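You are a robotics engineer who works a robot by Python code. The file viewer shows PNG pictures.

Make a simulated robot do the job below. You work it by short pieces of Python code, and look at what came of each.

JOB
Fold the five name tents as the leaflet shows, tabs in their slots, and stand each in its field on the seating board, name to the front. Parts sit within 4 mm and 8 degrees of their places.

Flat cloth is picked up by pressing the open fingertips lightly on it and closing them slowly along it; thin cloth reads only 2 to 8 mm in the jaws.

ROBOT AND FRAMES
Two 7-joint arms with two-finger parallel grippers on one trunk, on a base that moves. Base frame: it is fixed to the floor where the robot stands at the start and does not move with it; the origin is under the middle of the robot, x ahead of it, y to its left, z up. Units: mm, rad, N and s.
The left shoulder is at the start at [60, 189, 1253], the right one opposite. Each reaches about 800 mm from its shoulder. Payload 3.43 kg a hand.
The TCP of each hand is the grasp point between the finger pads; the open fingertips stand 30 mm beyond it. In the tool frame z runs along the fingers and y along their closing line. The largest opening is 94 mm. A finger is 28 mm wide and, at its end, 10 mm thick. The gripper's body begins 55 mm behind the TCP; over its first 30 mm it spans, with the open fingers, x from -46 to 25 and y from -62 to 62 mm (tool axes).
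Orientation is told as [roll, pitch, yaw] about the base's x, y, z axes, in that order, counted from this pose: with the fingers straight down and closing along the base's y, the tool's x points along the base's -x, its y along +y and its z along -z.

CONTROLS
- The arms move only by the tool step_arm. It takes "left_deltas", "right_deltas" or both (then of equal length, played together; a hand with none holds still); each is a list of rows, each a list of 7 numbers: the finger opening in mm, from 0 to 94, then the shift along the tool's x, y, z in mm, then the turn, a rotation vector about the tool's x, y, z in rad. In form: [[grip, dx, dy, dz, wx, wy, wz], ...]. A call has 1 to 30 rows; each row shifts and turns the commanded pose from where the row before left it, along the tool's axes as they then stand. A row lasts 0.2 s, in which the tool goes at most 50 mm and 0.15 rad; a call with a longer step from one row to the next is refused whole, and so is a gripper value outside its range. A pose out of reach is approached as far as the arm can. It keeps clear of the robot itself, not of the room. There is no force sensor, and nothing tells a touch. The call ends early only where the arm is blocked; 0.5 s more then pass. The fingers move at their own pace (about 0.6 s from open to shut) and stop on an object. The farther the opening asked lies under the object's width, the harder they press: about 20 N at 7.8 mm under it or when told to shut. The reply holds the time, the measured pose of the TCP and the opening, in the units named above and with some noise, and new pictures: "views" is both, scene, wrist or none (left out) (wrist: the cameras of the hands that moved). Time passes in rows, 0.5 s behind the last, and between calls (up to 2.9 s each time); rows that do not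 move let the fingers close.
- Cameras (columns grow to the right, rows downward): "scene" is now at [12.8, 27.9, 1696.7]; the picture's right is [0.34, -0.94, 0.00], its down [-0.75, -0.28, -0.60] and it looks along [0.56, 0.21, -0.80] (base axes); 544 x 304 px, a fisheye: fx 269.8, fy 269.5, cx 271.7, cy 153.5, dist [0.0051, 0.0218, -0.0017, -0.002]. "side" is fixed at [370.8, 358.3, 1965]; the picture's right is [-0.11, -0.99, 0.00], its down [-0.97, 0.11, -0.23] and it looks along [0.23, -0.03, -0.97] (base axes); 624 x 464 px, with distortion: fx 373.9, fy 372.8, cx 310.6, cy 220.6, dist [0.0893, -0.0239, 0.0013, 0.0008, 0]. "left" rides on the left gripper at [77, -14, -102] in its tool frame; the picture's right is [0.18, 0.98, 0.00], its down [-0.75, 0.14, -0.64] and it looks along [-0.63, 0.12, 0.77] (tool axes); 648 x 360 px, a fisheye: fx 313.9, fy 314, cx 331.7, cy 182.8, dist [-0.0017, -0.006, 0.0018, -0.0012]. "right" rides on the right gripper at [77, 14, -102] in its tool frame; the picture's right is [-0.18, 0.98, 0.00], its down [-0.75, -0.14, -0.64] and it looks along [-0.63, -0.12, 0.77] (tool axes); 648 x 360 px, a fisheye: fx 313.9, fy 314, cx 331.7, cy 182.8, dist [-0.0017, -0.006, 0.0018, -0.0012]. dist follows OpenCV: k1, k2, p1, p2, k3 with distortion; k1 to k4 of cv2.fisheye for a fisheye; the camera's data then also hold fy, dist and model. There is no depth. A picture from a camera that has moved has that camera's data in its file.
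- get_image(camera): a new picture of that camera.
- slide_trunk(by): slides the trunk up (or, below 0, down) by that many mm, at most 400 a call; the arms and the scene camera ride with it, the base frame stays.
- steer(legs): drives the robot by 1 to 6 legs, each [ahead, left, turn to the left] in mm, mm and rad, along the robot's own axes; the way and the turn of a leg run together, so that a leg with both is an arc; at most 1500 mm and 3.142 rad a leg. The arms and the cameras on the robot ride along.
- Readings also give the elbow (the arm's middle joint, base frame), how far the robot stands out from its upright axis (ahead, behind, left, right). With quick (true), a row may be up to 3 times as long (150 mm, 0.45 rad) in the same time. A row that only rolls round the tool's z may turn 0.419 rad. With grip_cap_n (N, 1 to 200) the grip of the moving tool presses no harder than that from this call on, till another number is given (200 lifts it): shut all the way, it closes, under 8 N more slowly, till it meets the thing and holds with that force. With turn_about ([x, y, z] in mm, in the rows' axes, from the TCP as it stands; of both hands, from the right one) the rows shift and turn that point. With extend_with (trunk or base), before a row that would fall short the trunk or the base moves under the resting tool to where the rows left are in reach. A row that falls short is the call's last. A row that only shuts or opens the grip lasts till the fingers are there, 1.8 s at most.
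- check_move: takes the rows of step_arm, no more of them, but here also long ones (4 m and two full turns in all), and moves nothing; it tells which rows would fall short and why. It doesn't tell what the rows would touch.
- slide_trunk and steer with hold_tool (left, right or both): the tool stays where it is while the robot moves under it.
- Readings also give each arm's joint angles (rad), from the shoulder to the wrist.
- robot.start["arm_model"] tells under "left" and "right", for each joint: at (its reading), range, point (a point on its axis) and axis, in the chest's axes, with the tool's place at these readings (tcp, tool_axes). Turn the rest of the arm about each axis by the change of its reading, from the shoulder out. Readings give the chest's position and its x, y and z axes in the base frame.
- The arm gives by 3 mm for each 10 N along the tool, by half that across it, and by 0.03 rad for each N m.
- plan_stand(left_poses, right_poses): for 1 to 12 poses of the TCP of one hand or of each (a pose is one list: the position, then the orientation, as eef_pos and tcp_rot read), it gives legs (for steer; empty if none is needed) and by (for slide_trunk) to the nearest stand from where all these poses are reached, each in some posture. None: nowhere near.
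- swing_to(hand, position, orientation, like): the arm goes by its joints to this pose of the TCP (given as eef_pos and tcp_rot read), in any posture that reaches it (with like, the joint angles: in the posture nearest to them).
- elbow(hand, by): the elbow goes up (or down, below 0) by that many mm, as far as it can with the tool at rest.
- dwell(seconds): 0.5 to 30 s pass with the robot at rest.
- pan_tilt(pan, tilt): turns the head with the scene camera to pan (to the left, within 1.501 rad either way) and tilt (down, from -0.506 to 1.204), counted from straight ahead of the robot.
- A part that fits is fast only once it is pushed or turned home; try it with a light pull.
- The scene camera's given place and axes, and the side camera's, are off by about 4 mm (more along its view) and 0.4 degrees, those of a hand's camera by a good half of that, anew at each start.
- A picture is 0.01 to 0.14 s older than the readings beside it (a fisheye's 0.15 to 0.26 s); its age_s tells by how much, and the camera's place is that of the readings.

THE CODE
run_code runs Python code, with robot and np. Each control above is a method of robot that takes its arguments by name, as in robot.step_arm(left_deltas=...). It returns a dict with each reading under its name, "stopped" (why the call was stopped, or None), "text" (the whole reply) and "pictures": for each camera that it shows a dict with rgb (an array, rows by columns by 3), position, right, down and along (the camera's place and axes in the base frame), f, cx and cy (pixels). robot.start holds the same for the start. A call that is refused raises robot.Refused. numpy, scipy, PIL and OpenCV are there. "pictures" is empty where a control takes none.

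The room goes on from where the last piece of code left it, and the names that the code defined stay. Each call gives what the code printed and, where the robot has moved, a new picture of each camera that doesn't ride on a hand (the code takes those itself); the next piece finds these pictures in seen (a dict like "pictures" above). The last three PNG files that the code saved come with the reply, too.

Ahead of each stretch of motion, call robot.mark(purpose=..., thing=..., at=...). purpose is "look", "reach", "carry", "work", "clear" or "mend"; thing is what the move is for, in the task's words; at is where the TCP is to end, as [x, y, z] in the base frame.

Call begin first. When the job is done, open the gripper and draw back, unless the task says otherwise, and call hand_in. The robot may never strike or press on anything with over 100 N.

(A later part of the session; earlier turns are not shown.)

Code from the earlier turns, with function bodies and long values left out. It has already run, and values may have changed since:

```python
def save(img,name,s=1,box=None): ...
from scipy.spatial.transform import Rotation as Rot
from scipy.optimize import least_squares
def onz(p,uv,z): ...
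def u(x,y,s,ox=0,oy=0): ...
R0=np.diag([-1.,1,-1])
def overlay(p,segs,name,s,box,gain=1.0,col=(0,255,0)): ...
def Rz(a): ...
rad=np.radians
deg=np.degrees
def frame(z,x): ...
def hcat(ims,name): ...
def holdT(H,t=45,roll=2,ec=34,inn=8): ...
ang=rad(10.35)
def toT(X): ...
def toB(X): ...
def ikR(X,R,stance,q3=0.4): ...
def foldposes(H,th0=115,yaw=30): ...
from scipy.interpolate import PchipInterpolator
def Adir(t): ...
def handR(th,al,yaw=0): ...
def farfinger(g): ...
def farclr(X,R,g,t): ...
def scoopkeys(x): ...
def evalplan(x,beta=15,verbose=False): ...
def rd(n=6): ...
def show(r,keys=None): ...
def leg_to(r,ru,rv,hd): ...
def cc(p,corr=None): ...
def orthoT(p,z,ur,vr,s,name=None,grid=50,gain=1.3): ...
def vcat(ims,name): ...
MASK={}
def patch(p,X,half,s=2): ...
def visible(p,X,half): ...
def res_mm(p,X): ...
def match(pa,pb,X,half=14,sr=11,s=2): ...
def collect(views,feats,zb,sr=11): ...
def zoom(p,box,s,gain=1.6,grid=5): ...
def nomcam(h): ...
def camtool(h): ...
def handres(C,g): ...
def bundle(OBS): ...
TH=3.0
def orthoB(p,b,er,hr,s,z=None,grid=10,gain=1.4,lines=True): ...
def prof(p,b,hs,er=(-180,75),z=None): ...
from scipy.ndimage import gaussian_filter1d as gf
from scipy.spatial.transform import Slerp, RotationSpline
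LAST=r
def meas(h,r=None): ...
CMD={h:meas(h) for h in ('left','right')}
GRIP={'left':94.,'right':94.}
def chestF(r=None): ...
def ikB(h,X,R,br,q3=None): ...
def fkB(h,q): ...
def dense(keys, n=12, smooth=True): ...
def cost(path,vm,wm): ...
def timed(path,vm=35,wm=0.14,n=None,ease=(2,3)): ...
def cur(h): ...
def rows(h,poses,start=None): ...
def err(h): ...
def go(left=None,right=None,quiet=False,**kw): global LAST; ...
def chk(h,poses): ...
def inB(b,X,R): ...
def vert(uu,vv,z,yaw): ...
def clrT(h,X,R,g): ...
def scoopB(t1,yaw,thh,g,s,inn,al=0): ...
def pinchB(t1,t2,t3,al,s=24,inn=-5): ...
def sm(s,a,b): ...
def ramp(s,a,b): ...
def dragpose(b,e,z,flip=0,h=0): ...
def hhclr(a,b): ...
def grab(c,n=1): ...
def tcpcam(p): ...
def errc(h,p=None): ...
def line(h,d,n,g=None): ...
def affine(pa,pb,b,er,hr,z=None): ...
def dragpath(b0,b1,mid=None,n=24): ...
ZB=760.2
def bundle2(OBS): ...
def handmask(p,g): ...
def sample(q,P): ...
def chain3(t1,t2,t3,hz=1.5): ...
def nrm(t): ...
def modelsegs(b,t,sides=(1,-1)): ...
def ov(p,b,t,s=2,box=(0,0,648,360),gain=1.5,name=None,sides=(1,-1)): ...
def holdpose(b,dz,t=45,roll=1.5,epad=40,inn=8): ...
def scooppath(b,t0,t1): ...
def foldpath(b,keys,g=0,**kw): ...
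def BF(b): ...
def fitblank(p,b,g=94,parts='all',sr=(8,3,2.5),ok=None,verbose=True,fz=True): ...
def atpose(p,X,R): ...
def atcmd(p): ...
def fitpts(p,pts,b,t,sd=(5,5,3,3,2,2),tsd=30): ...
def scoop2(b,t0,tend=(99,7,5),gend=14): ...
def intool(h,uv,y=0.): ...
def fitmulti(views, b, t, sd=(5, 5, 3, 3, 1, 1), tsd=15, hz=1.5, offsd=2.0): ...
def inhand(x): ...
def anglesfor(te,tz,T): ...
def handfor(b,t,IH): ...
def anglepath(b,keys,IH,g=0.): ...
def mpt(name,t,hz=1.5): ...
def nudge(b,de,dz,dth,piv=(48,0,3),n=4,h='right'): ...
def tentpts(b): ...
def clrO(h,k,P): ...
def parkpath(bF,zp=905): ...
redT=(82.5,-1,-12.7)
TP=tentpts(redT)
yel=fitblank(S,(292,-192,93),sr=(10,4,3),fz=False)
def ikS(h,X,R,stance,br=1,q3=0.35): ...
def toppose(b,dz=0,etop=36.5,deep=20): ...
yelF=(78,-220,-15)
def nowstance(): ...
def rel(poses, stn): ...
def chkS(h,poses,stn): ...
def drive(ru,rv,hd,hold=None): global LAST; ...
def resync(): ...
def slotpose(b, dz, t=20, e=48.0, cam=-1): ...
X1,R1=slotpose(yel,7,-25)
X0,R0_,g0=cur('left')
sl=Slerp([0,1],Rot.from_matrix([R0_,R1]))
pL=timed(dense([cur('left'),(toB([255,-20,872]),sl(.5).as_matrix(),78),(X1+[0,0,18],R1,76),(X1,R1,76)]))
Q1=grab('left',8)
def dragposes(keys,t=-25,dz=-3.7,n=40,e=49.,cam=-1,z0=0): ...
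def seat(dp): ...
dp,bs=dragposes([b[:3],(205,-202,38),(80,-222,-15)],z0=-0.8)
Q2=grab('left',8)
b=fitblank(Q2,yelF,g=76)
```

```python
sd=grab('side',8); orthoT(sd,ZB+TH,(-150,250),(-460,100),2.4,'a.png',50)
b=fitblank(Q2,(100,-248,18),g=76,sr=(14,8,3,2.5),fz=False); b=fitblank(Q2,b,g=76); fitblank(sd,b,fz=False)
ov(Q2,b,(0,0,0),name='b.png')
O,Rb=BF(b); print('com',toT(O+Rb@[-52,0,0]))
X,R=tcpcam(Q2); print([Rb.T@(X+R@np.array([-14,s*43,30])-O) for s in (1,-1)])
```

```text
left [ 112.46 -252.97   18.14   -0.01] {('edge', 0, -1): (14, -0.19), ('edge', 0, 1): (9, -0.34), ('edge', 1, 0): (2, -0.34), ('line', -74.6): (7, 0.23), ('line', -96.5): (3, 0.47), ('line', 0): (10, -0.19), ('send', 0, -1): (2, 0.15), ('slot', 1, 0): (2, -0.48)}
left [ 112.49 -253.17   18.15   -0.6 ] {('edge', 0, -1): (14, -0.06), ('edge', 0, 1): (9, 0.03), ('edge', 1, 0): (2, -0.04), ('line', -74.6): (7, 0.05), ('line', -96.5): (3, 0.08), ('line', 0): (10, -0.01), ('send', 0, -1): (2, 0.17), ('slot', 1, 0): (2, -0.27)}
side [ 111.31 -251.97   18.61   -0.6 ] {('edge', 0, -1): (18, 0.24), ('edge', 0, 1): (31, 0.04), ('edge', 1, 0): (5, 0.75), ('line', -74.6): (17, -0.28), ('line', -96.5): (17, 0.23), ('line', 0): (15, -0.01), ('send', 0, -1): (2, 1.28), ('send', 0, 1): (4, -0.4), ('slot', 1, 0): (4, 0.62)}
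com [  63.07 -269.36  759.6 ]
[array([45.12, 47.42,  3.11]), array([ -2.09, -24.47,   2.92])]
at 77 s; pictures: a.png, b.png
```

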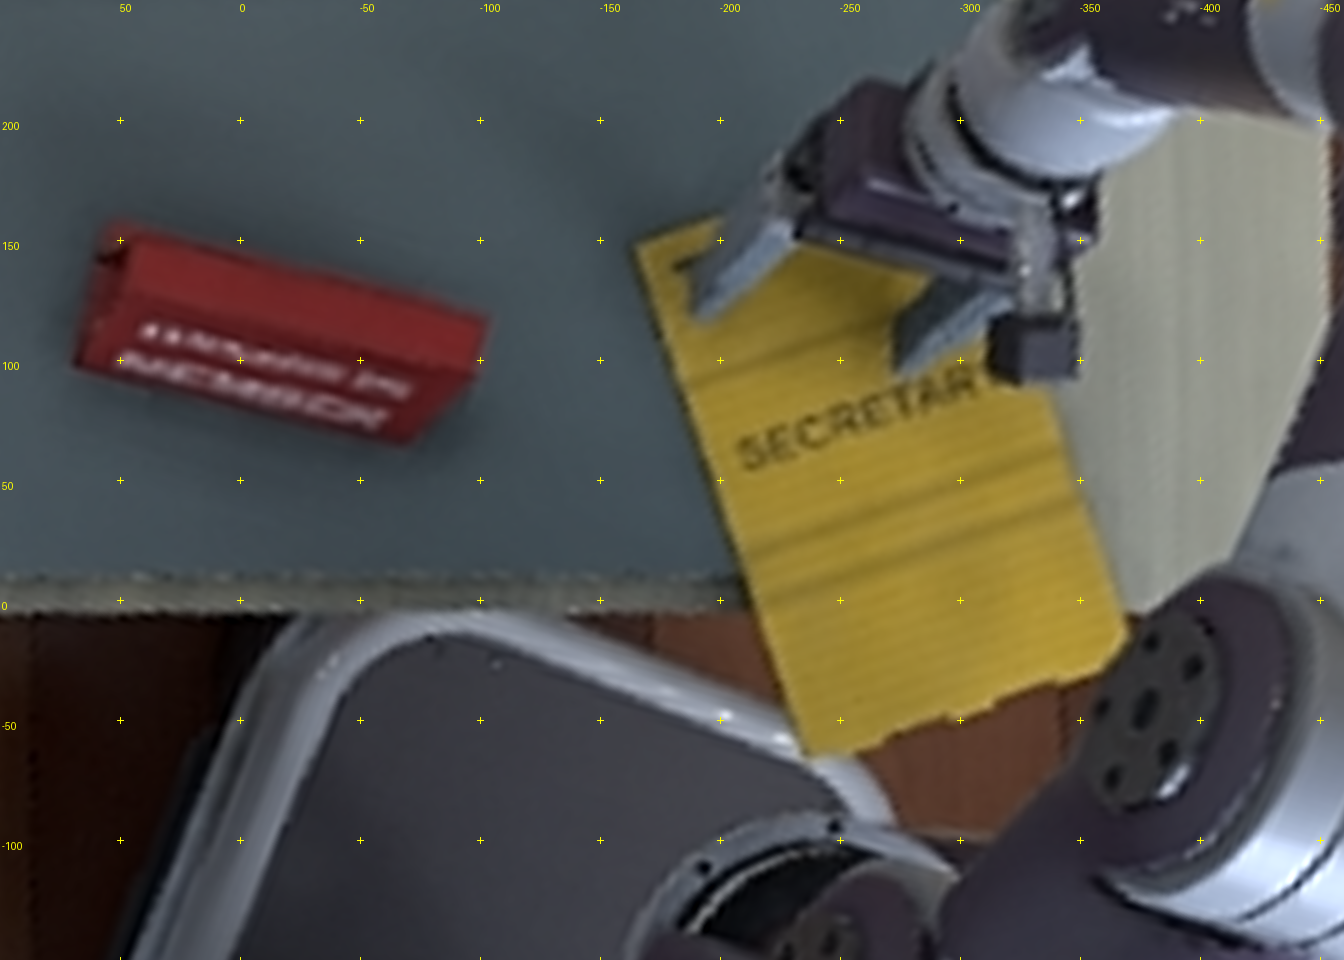

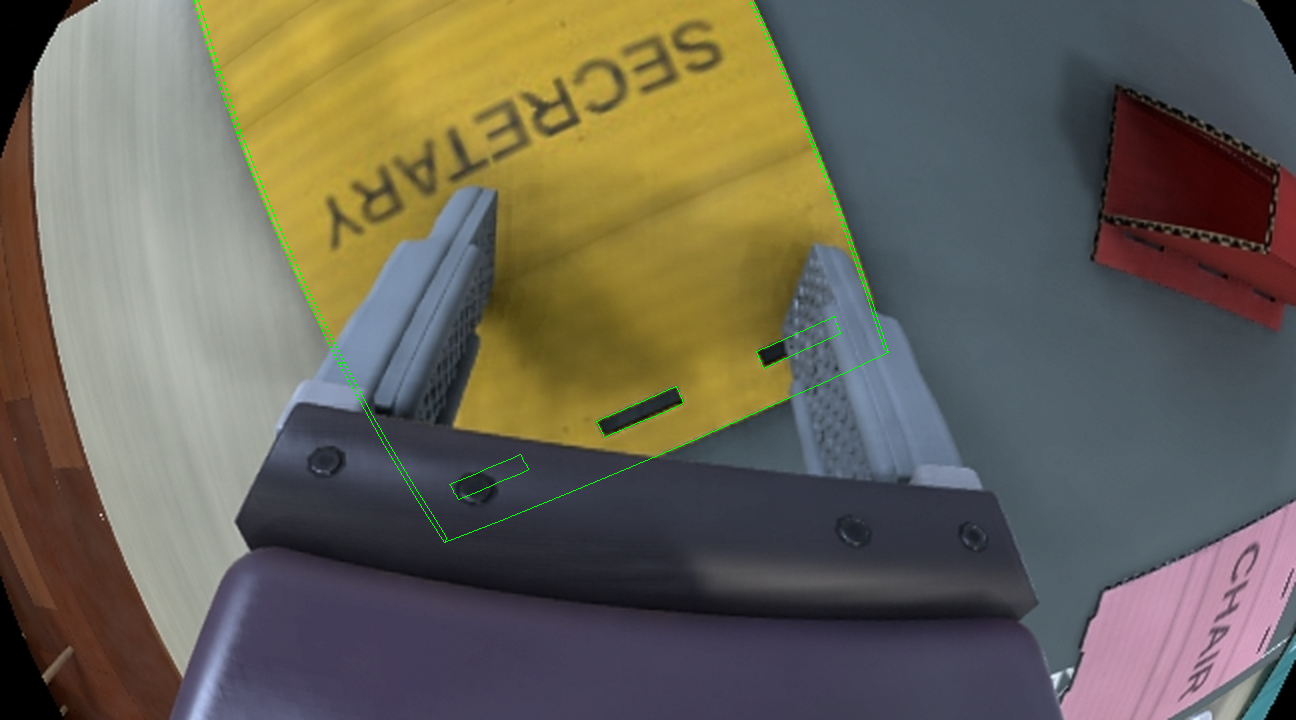

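```python
yel=b
TN=(111.3,70.5,89.0)
def toppose(b,dz=0,etop=33.9,deep=18,hoff=-25):
    return inB(b,np.array([etop,hoff,73-deep+30+dz]),Rz(rad(90))@R0)
X0,R0_,g0=cur('left'); X1,R1=toppose(redT,30); sl=Slerp([0,1],Rot.from_matrix([R0_,R1]))
pL=[(X0+[0,0,9],R0_,g0)]+timed(dense([(X0+[0,0,9],R0_,g0),(toB([135,-215,850]),sl(.2).as_matrix(),72),(toB([125,-125,890]),sl(.7).as_matrix(),62),(X1,R1,56)]))
print([round(clrO('left',k,TP)) for k in pL],[round(clrT('left',*k)) for k in pL],deg(ikB('left',X1,R1,1)).round()); chk('left',pL)
robot.mark(purpose='reach',thing='MEMBER name tent',at=toppose(redT)[0].round().tolist())
go(left=pL)
Q3=grab('left',8); print(errc('left',Q3)); ov(atcmd(Q3),redT,TN,name='b.png',s=2.4)
```

```text
[100, 98, 94, 89, 82, 71, 59, 49, 40, 34, 29, 26, 23, 18, 14, 12] [4, 12, 26, 45, 56, 65, 73, 81, 87, 91, 92, 92, 90, 87, 84, 82] [ 47.  16.  28. 125.   0.  11.  53.]
left every row is in reach
left at [109.12 -33.23 877.1 ] err [-0.96 -0.39  1.9 ] [ 0.11 -0.03  0.13] w 56.2 q [ 46.  12.  33. 123.  -0.  12.  54.] t 81.1
(array([-1.49, -0.59,  0.47]), array([ 0.2 , -0.  ,  0.23]), array([0., 0., 0.]))
at 81 s; pictures: scene, side, b.png
```

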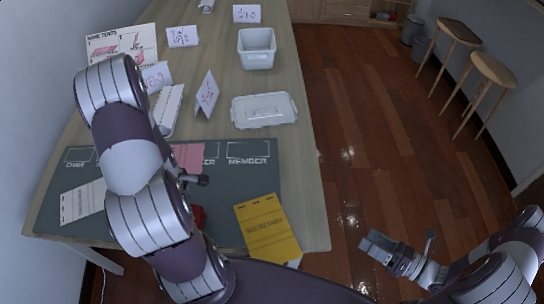

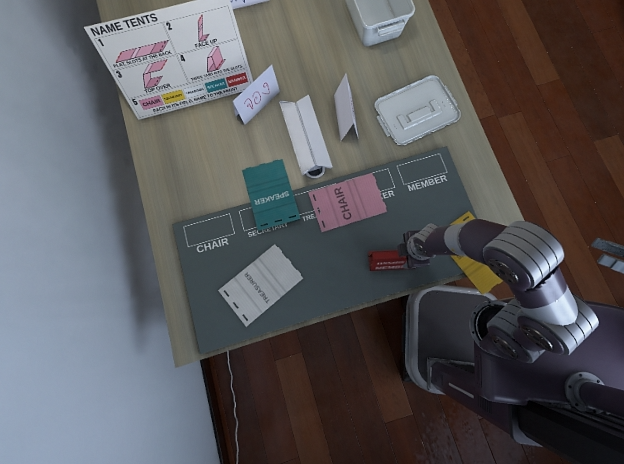

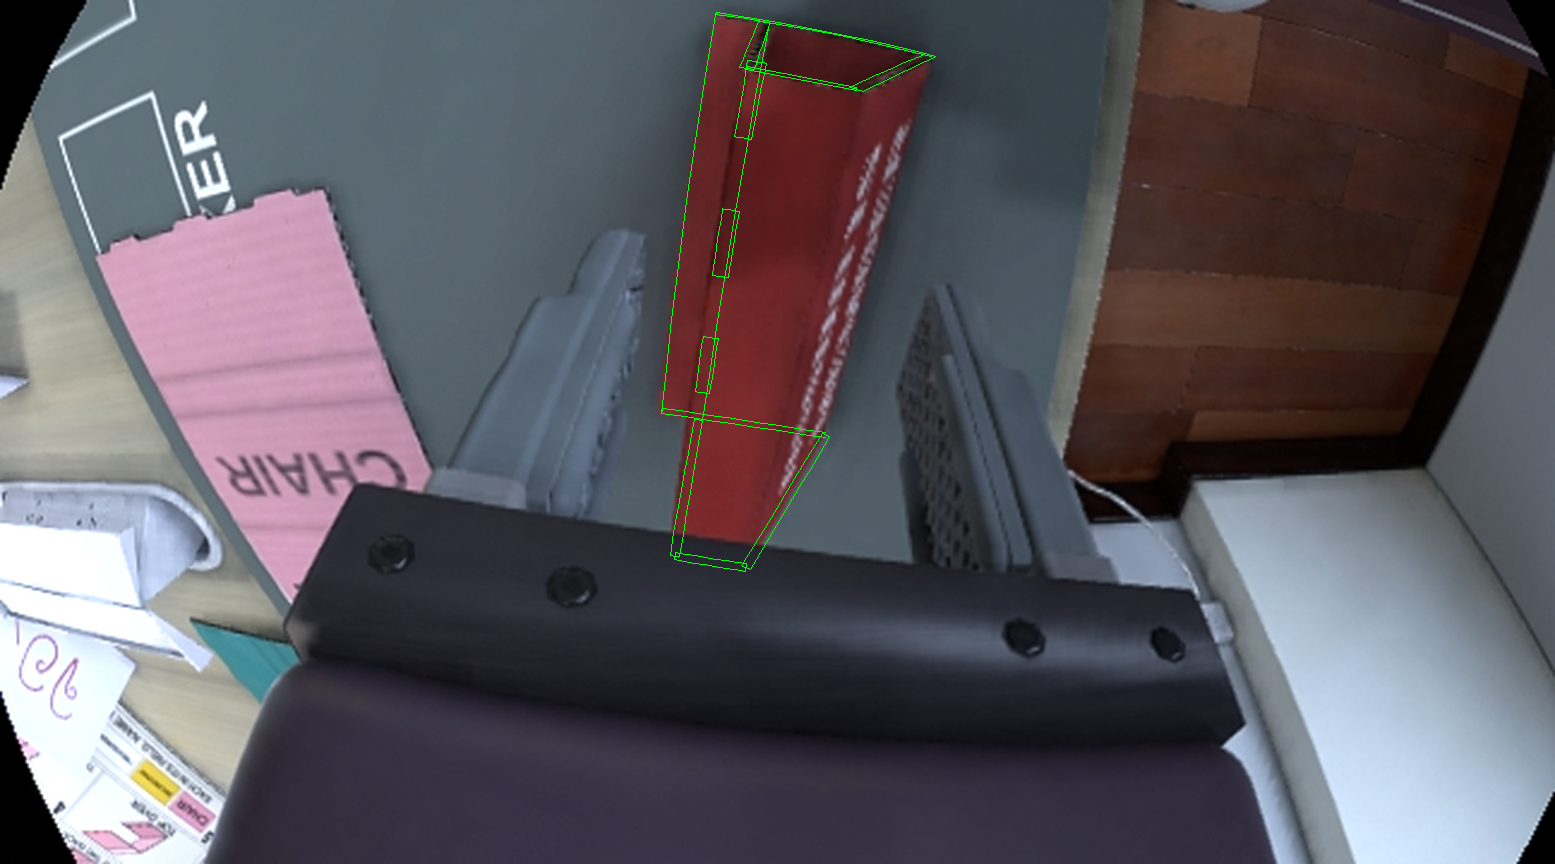

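```python
print('wall jog',toT(onz(cc(Q3),[u(1170,445,2.4),u(1178,515,2.4),u(1400,435,2.4),u(1090,520,2.4),u(1530,80,2.4)],0)))
X,R=toppose(redT,0)
go(left=timed(dense([cur('left'),(X,R,44)]),vm=14,ease=(1,1))+[(X,R,0.)],grip_cap_n=5)
Q4=grab('left',8); print(errc('left',Q4))
ov(atcmd(Q4),redT,TN,name='b.png',s=2.4)
```

```text
wall jog [[ -576.43   747.74     0.  ]
 [ -660.88   941.27     0.  ]
 [-1202.37   738.74     0.  ]
 [ -456.84   941.32     0.  ]
 [-1200.82   -84.29     0.  ]]
left at [110.04 -35.43 846.5 ] err [-0.04 -2.59  1.3 ] [ 0.16  0.2  -0.16] w 30.0 q [ 46.  17.  36. 120.  -1.   8.  55.] t 83.6
(array([ 0.09, -0.45,  0.91]), array([ 0.16,  0.22, -0.07]), array([0., 0., 0.]))
at 84 s; pictures: scene, side, b.png
```

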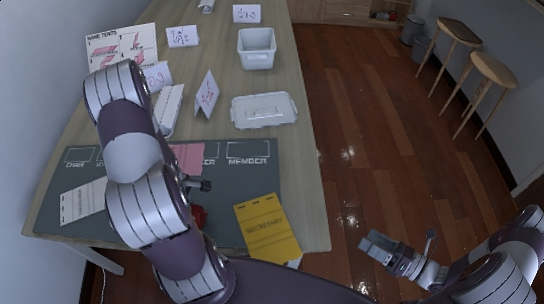

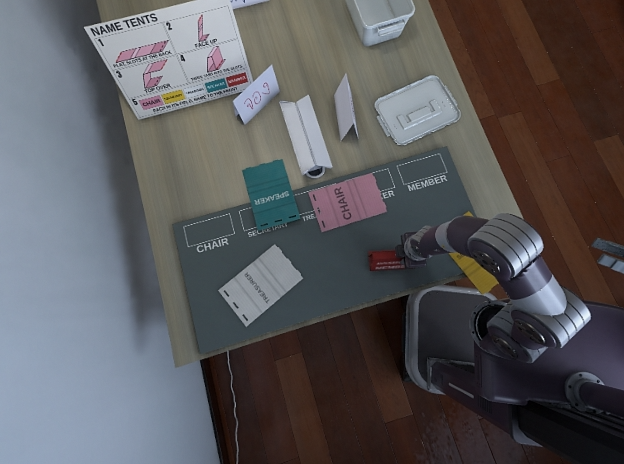

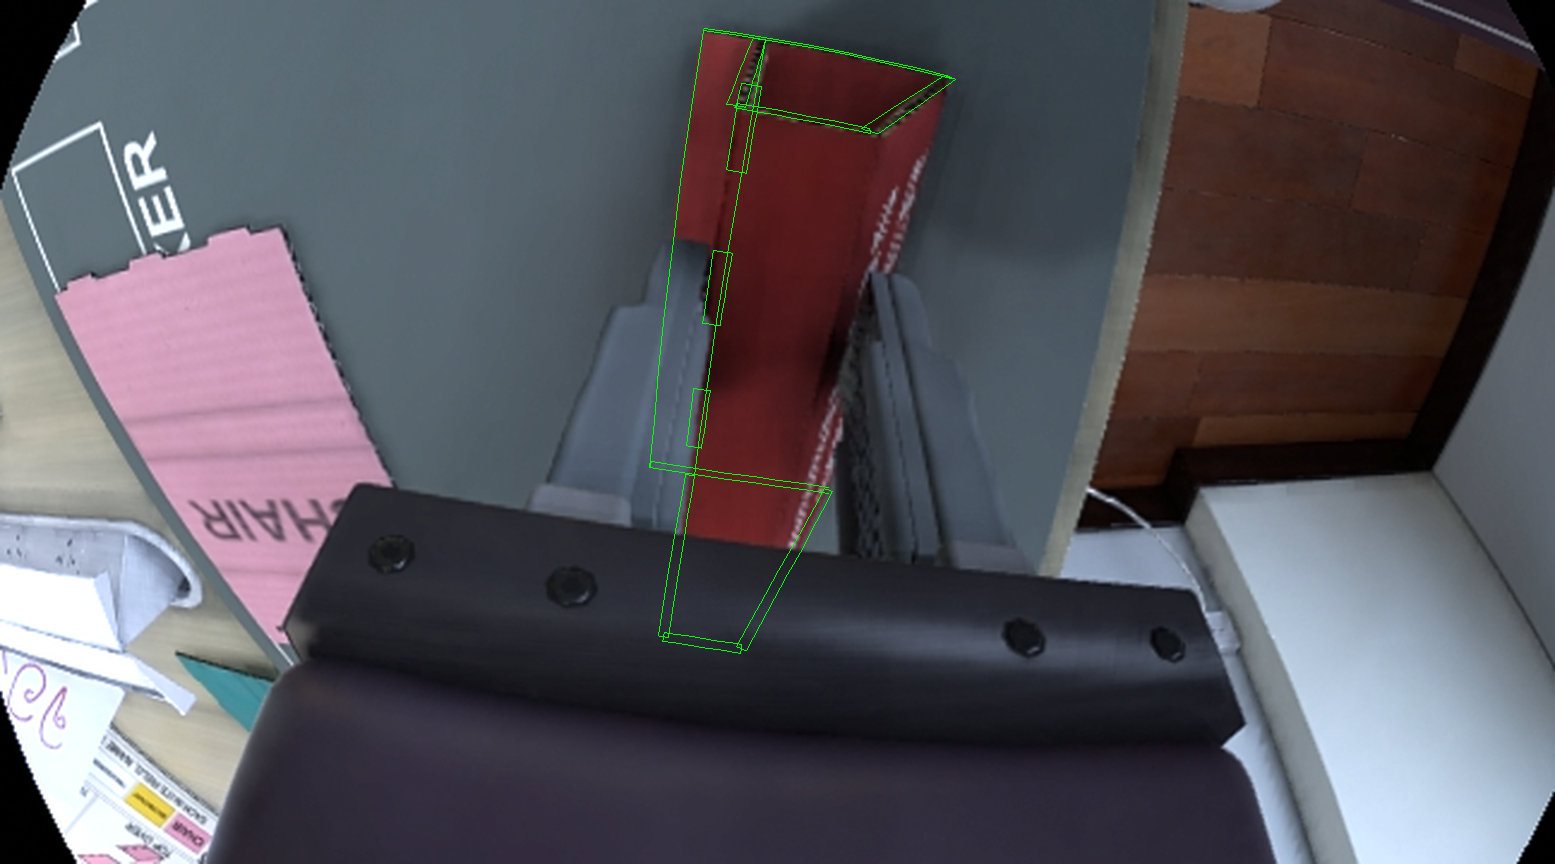

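```python
S5=grab('side',8); C5=grab('scene',6); L5=grab('left',4)
orthoT(S5,ZB,(-120,560),(-450,720),1.1,'o_side.png')
save(C5['rgb'],'scene.png',2)
save(L5['rgb'],'left.png',1.6)
print(nowstance(), toT(CMD['left'][0]), GRIP, redT)
```

```text
(np.float64(-257.3114893413058), np.float64(-292.41556226354993), np.float64(-22.361120673030563), np.float64(1095.0)) [110.07 -32.84 845.2 ] {'left': 0.0, 'right': np.float64(83.0)} (82.5, -1, -12.7)
at 84 s; pictures: o_side.png, scene.png, left.png
```

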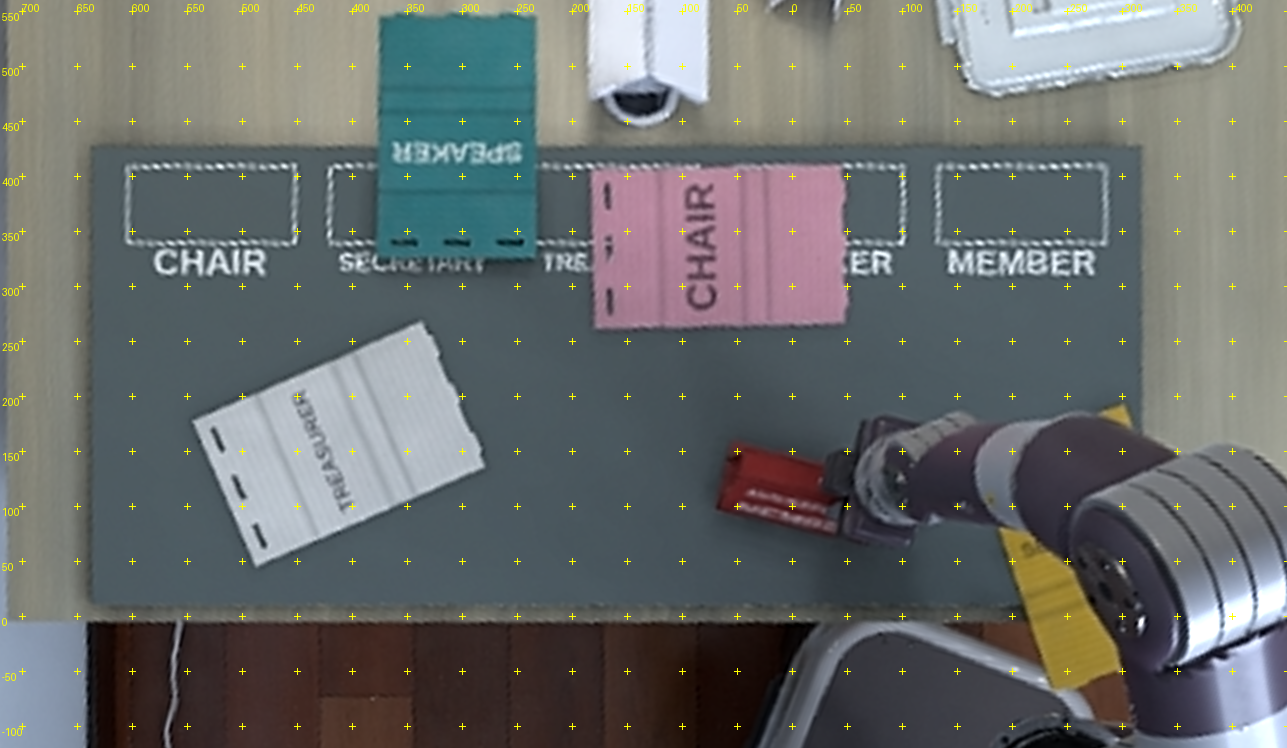

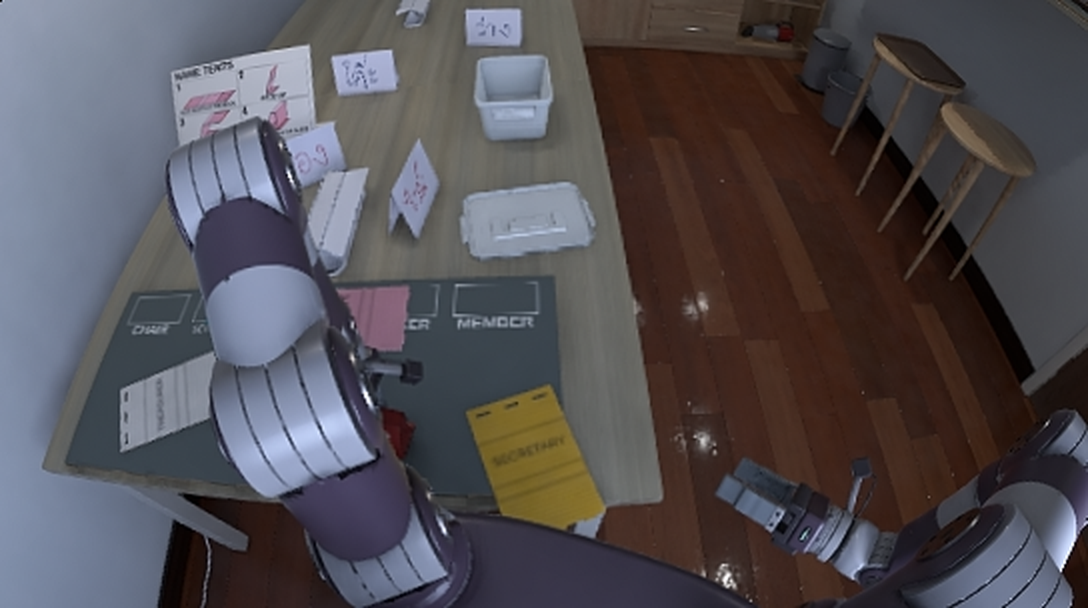

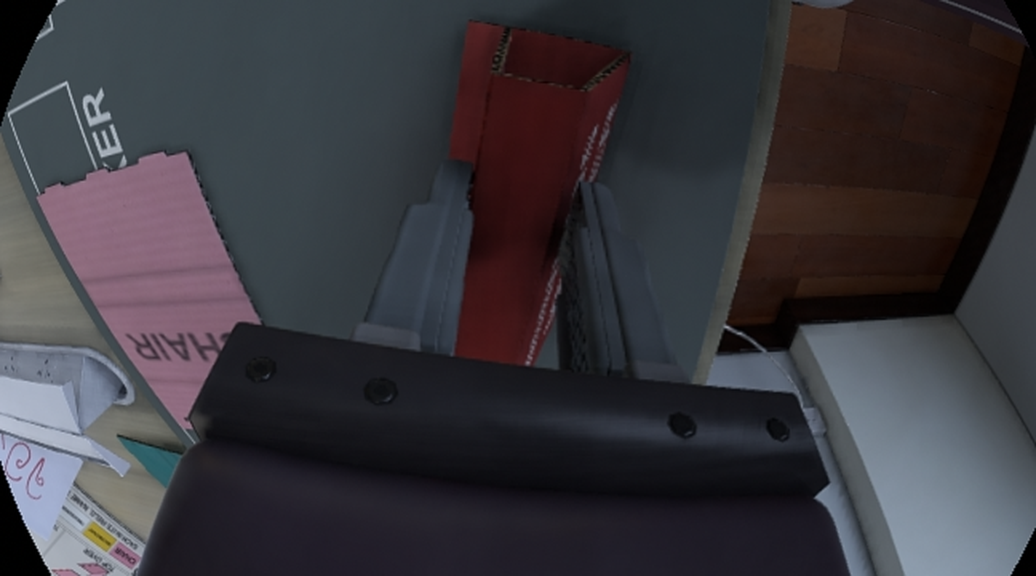

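```python
def fitfield(p,f,g=30,sr=(6,3,2),mask=None,verbose=True,size=(70.,152.),free=True,ok=None):
    # f=(uc,vc,yaw) centre of the outline
    q=cc(p); M=handmask(p,g) if p['cam'] in MASK else np.ones(p['rgb'].shape[:2],np.uint8)
    if mask is not None: M=M*mask
    f=np.array(f,float); sz=np.array(size,float)
    for w in sr:
        O,Rb=BF(f); A=[];y=[];kinds=[]; t=np.arange(-w-4,w+4.01,.25)
        F=[(s*sz[0]/2,h,s,0) for s in (1,-1) for h in np.arange(-66,67,6)]+[(e,s*sz[1]/2,0,s) for s in (1,-1) for e in np.arange(-27,28,4.5)]
        if ok: F=[k for k in F if ok(k)]
        for e,h,ne,nh in F:
            n=np.array([ne,nh,0.]); tg=np.array([-nh,ne,0.]); wd=np.arange(-3,3.1,1)
            P=O+(np.array([e,h,0.1])+t[:,None,None]*n+wd[None,:,None]*tg)@Rb.T
            c,uv=sample(q,P); iu=uv.round().astype(int)
            if iu.min()<0 or iu[...,0].max()>=M.shape[1] or iu[...,1].max()>=M.shape[0] or not M[iu[...,1],iu[...,0]].all(): continue
            c=c.mean(1); v=c.min(1); gr=gf(v,3)-gf(v,12); ins=np.abs(t)<=w
            i=np.argmax(np.where(ins,gr,-1e18))
            if not ins[i-1] or not ins[i+1] or gr[i]<5: continue
            if np.abs(c[:4].mean(0)-c[-4:].mean(0)).max()>28 and w<4: continue
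            ti=t[i]+0.25*0.5*(gr[i-1]-gr[i+1])/(gr[i-1]-2*gr[i]+gr[i+1])
            A.append([ne,nh,rad(1)*(-h*ne+e*nh),abs(ne)/2,abs(nh)/2]); y.append(ti); kinds.append((ne,nh))
        A=np.array(A);y=np.array(y); s=least_squares(lambda d:np.r_[A@d-y,d*([.02,.02,.02]+[.1 if free else 30]*2)],np.zeros(5),loss='soft_l1',f_scale=0.4)
        d=s.x; f[:2]+=(Rz(rad(f[2]))@[d[0],d[1],0])[:2]; f[2]+=d[2]; sz+=d[3:]
    rs=y-A@d
    if verbose: print(p['cam'],f.round(2),'size',sz.round(2),{k:(kinds.count(k),round(float(np.median([r for r,j in zip(rs,kinds) if j==k])),2)) for k in sorted(set(kinds))})
    return tuple(f)
f5=fitfield(S5,(375,-207,0)); f1=fitfield(S5,(375,527,0))
fitfield(C5,(375,-207,0)); 
try: fitfield(C5,(375,527,0))
except Exception as e: print(e)
hcat([orthoT(S5,ZB,(300,440),(-310,-100),4,grid=10),orthoT(S5,ZB,(300,440),(430,640),4,grid=10)],'f.png')
```

```text
side [ 374.38 -208.54    0.27] size [ 69.58 152.08] {(-1, 0): (23, 0.05), (0, -1): (13, -0.0), (0, 1): (13, -0.07), (1, 0): (23, 0.06)}
side [374.23 528.33  -0.2 ] size [ 69.53 151.79] {(-1, 0): (17, -0.01), (0, -1): (13, -0.02), (0, 1): (13, -0.1), (1, 0): (23, -0.02)}
scene [ 375.05 -208.79   -0.24] size [ 68.   152.44] {(-1, 0): (8, 0.0), (0, -1): (13, -0.01), (0, 1): (6, 0.0), (1, 0): (9, -0.02)}
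scene [374.74 527.    -1.64] size [ 70.01 152.  ] {(-1, 0): (13, 0.04), (1, 0): (12, 0.01)}
at 84 s; pictures: f.png
```

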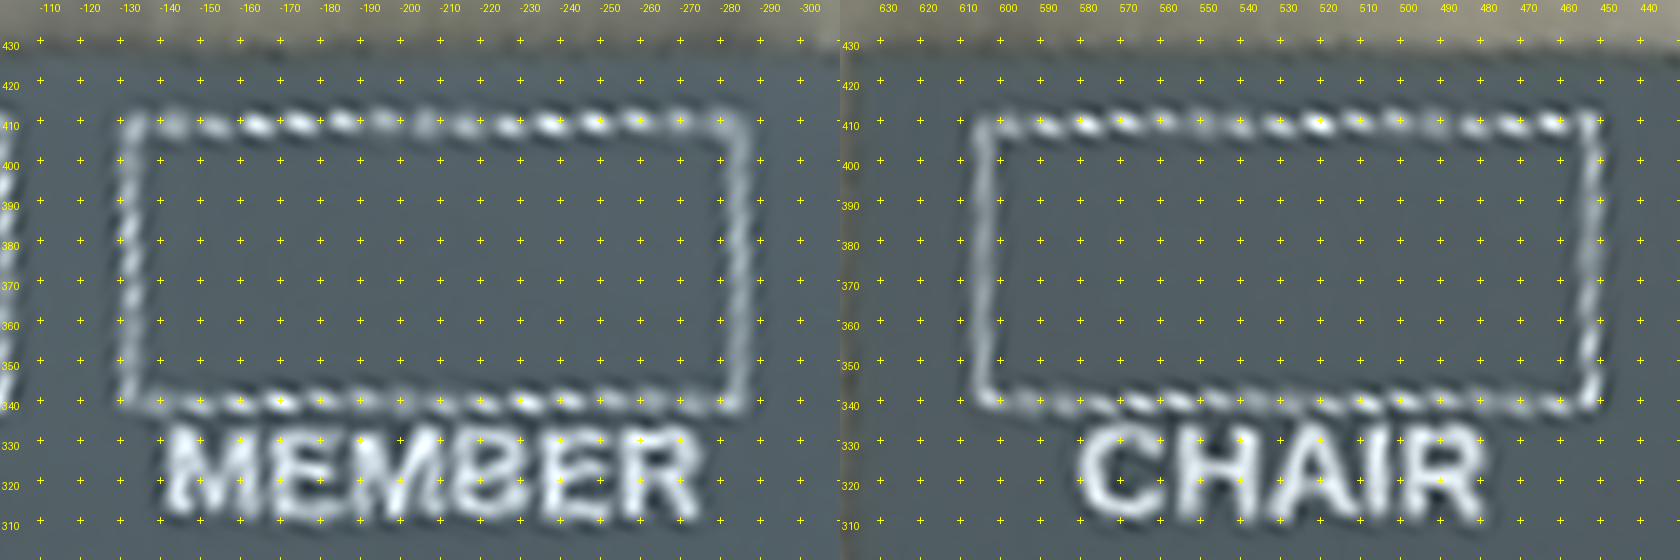

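```python
FU=343.35; FV=[528.3,344.1,159.9,-24.3,-208.5]
def carrypath(b0,b1,zc=28,z1=6,g=0.,**kw):
    b0=np.array(b0[:3],float); b1=np.array(b1[:3],float); out=[]
    for s in np.linspace(0,1,60):
        f=ramp(s,.06,.96); z=zc*np.sin(np.pi/2*min(1,s/.22)) if s<.75 else z1+(zc-z1)*np.cos(np.pi/2*(s-.75)/.25)
        out.append(toppose(tuple(b0+(b1-b0)*f),z,**kw)+(g,))
    return out
tg=(FU,FV[4],0)
cp=timed(carrypath(redT,tg),vm=26,wm=.1,ease=(3,4)); print(len(cp)); chk('left',cp)
print([np.round(toT(k[0])) for k in cp])
```

```text
18
left every row is in reach
[array([110., -33., 851.]), array([114., -36., 861.]), array([128., -46., 870.]), array([147., -61., 873.]), array([167., -75., 873.]), array([187., -90., 873.]), array([ 206., -105.,  873.]), array([ 226., -120.,  873.]), array([ 246., -135.,  873.]), array([ 265., -150.,  873.]), array([ 285., -164.,  873.]), array([ 305., -179.,  873.]), array([ 325., -194.,  873.]), array([ 344., -209.,  872.]), array([ 360., -220.,  867.]), array([ 371., -229.,  862.]), array([ 377., -233.,  856.]), array([ 377., -234.,  851.])]
at 84 s; pictures: scene, side
```

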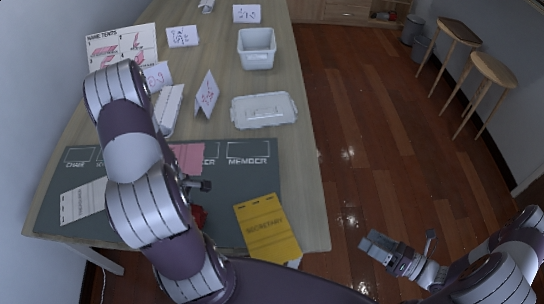

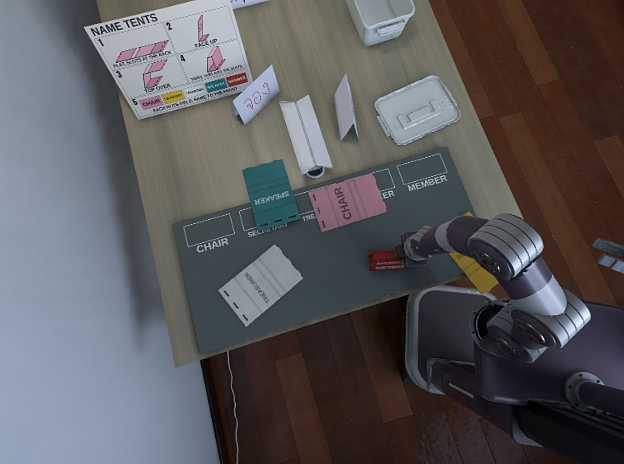

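```python
robot.mark(purpose='carry',thing='MEMBER name tent',at=[float(x) for x in toppose(tg,0)[0]])
go(left=cp)
P1=grab('left',6)
hcat([ov(atcmd(P1),tg+(6,),TN,2.4,(150,0,500,260)),zoom(P1,(150,0,500,260),2.4,grid=0)],'a.png')
```

```text
left at [ 376.86 -233.7   851.3 ] err [-0.39 -0.2   0.1 ] [ 0.23  0.23 -0.25] w 29.7 q [ 12.  56.  12.  65.  -0.  48. 100.] t 87.7
at 88 s; pictures: scene, side, a.png
```

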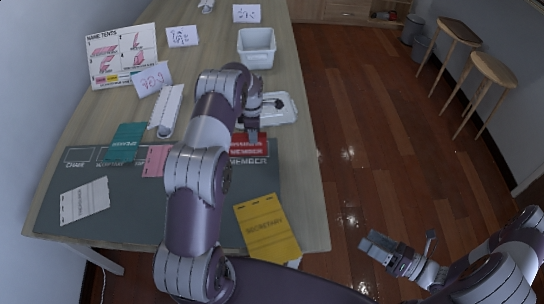

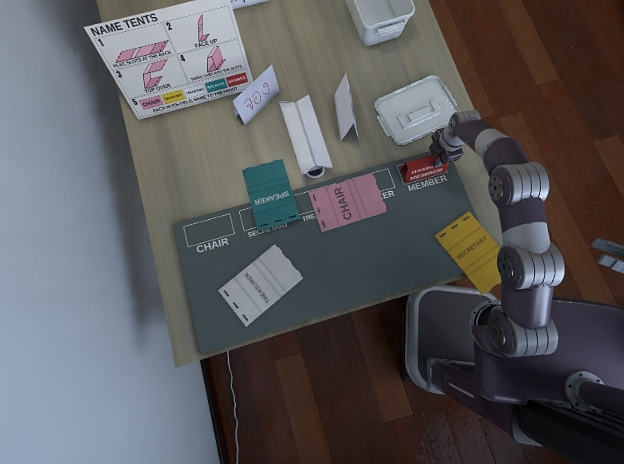

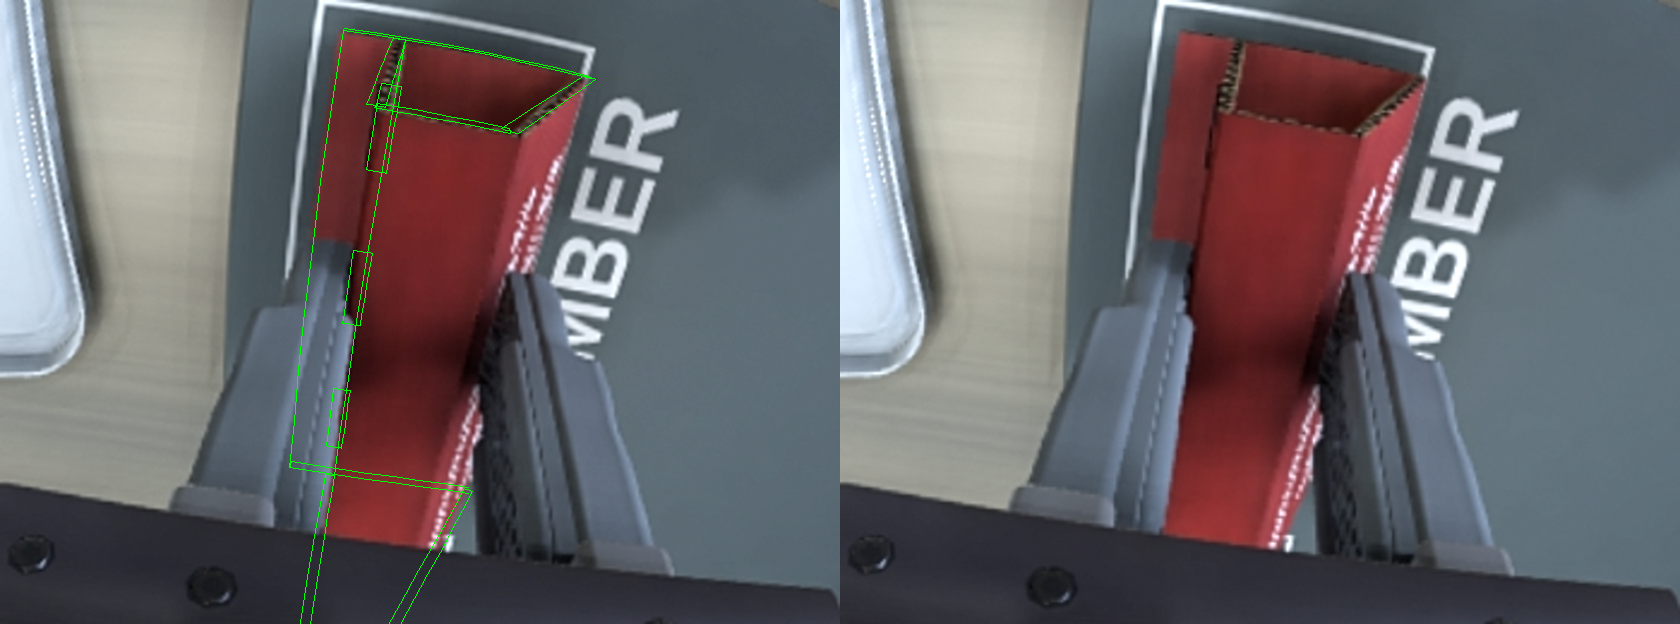

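```python
okf=lambda k:(k[3]==-1) or (k[2]==1 and k[1]<-10) or (k[2]==-1 and k[1]<-68)
fL=fitfield(atcmd(P1),(374.3,-208.5,0),g=30,size=(69.8,151.6),free=False,ok=okf)
def fieldsegs(f,size=(69.8,151.6)):
    O,Rb=BF(f); return [np.array([[a*size[0]/2,b*size[1]/2,0] for a,b in ((1,1),(1,-1),(-1,-1),(-1,1),(1,1))])@Rb.T+O]
im=overlay(cc(atcmd(P1)),fieldsegs((374.3,-208.5,0))+modelsegs(tg+(6,),TN,(-1,)),'a.png',7,(260,0,420,130),1.5)
```

```text
left [ 377.51 -210.29    0.22] size [ 69.8 151.6] {(0, -1): (4, 0.0), (1, 0): (9, 0.0)}
at 88 s; pictures: a.png
```

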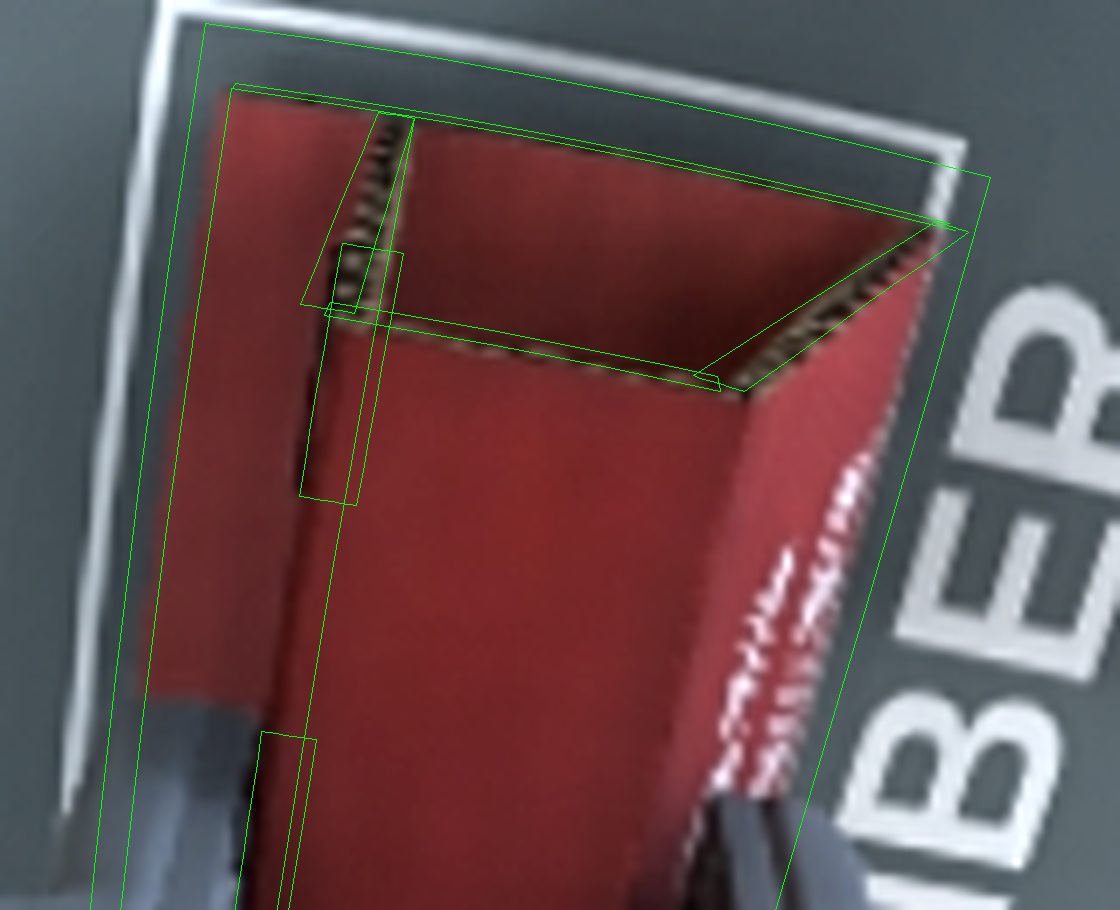

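```python
tg2=(FU+2.0,FV[4]-2.4,0.2)
go(left=[toppose((FU+1.5,FV[4]-1.8,0.15),3.5)+(0.,),toppose(tg2,1)+(0.,),toppose(tg2,-0.6)+(0.,)])
P2=grab('left',6)
fL=fitfield(atcmd(P2),(377.5,-210.3,0),g=30,size=(69.8,151.6),free=False,ok=okf)
im=overlay(cc(atcmd(P2)),fieldsegs(fL)+fieldsegs(fL+(TH,),(61.9,143.4)),'a.png',6,(250,0,430,150),1.5)
```

```text
left at [ 379.01 -235.82  846.6 ] err [-0.33 -0.04  2.  ] [ 0.17 -0.17  0.  ] w 29.7 q [ 12.  57.  12.  64.  -0.  48. 101.] t 88.5
left [ 376.75 -211.26   -0.03] size [ 69.8 151.6] {(0, -1): (5, -0.0), (1, 0): (3, -0.0)}
at 88 s; pictures: scene, side, a.png
```

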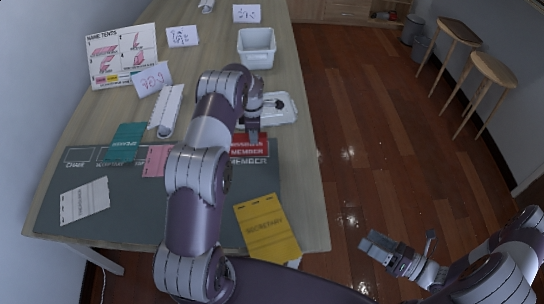

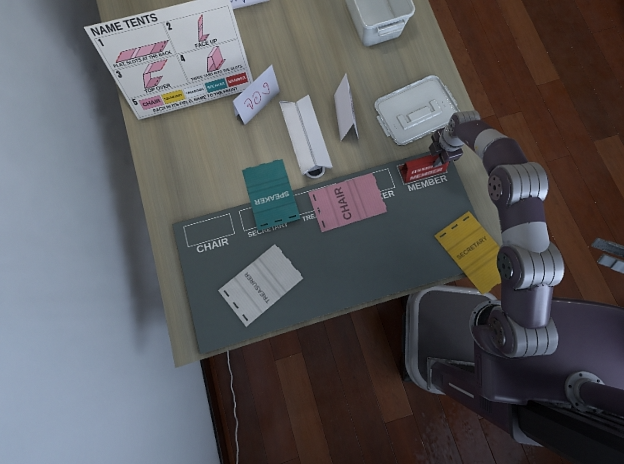

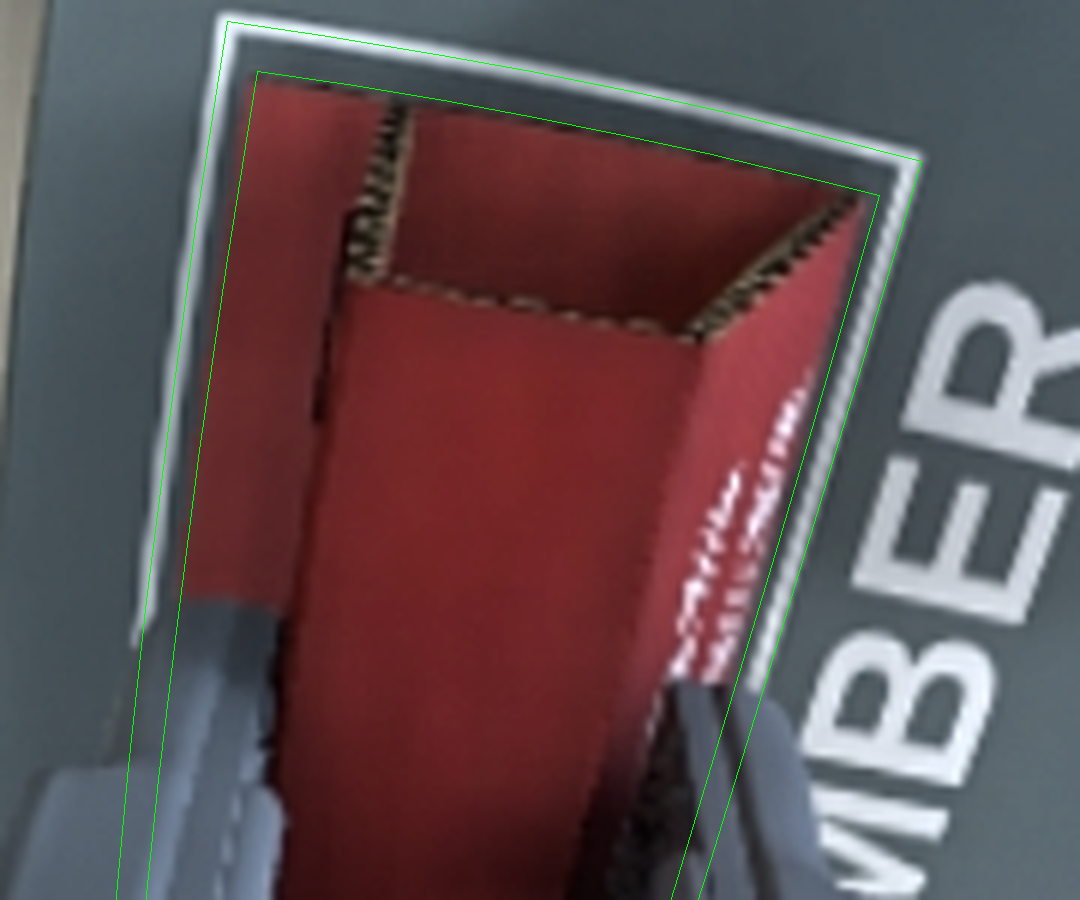

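```python
for j in robot.start['arm_model']['left']['joints'] if 'joints' in robot.start['arm_model']['left'] else []: print(deg(np.array(j['range'])).round(), j['point'], j['axis'])
print(robot.start['arm_model']['left'].keys())
S6=grab('side',8)
pink=fitblank(S6,(335,119,91.4),sr=(8,4,3),fz=False); white=fitblank(S6,(135,462,113),sr=(10,5,3),fz=False); teal=fitblank(S6,(388,305,180),sr=(8,4,3),fz=False); yel2=fitblank(S6,yel,sr=(6,4,3),fz=False)
print(LAST['text'])
```

```text
dict_keys(['at', 'range', 'point', 'axis', 'slides', 'tcp', 'tool_axes'])
side [334.18 119.55  91.34   0.  ] {('edge', 0, -1): (20, 0.83), ('edge', 0, 1): (31, 0.23), ('edge', 1, 0): (17, 0.03), ('line', -74.6): (17, 0.29), ('line', -96.5): (17, 0.02), ('line', 0): (17, -0.21), ('send', 0, -1): (6, -0.07), ('send', 0, 1): (6, 0.57), ('slot', 1, 0): (9, -0.18)}
side [136.02 458.98 113.48   0.  ] {('edge', 0, -1): (31, 0.24), ('edge', 0, 1): (31, 0.01), ('edge', 1, 0): (17, 0.23), ('line', -74.6): (17, 0.23), ('line', -96.5): (17, 0.23), ('line', 0): (17, -0.51), ('send', 0, -1): (6, -0.49), ('send', 0, 1): (6, 0.24), ('slot', 1, 0): (9, -0.02)}
side [384.59 304.63 180.02  -0.01] {('edge', 0, -1): (31, -0.26), ('edge', 0, 1): (31, -0.28), ('edge', 1, 0): (10, -2.61), ('line', -74.6): (17, 1.4), ('line', -96.5): (12, 1.89), ('line', 0): (17, -0.62), ('send', 0, -1): (6, -0.3), ('send', 0, 1): (4, 0.3), ('slot', 1, 0): (9, -2.59)}
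side [ 110.49 -251.95   18.48   -0.6 ] {('edge', 0, -1): (21, 0.25), ('edge', 0, 1): (31, 0.0), ('edge', 1, 0): (17, 0.54), ('line', -74.6): (17, -0.71), ('line', -96.5): (15, 0.04), ('line', 0): (17, -0.21), ('send', 0, -1): (6, 0.49), ('send', 0, 1): (6, 0.01), ('slot', 1, 0): (9, 0.28)}
time: 88.5
left_eef_pos: [802.8, -93.1, 846.6]
left_tcp_rot: [-0.003, -0.003, 1.755]
left_width: 29.7
left_joint angles: [0.204, 0.99, 0.202, 1.114, -0.005, 0.833, 1.765]
left_elbow: [578.0, -92.2, 1207.5]
right_eef_pos: [440.1, -469.3, 905.2]
right_tcp_rot: [-1.334, 0.791, 2.741]
right_width: 82.5
right_joint angles: [0.754, 0.483, 1.018, 1.831, -1.929, -1.335, -2.557]
right_elbow: [338.0, -652.0, 1210.4]
left joints allow a turn about the tool's z of: [4.712, -1.222]
trunk travel left (down, up): [-667.0, 323.0]
robot x, y, heading: [185.8, -261.7, -0.207]
stands out: [635.0, 250.0, 342.0, 421.0]
chest position: [187.8, -263.2, 1094.8]
chest axes: [[0.9781, -0.208, -0.0013], [0.208, 0.9781, 0.0003], [0.0013, -0.0006, 1.0]]
head pan, tilt: [0.353, 0.925]
at 88 s; pictures: none, as the robot has not moved
```

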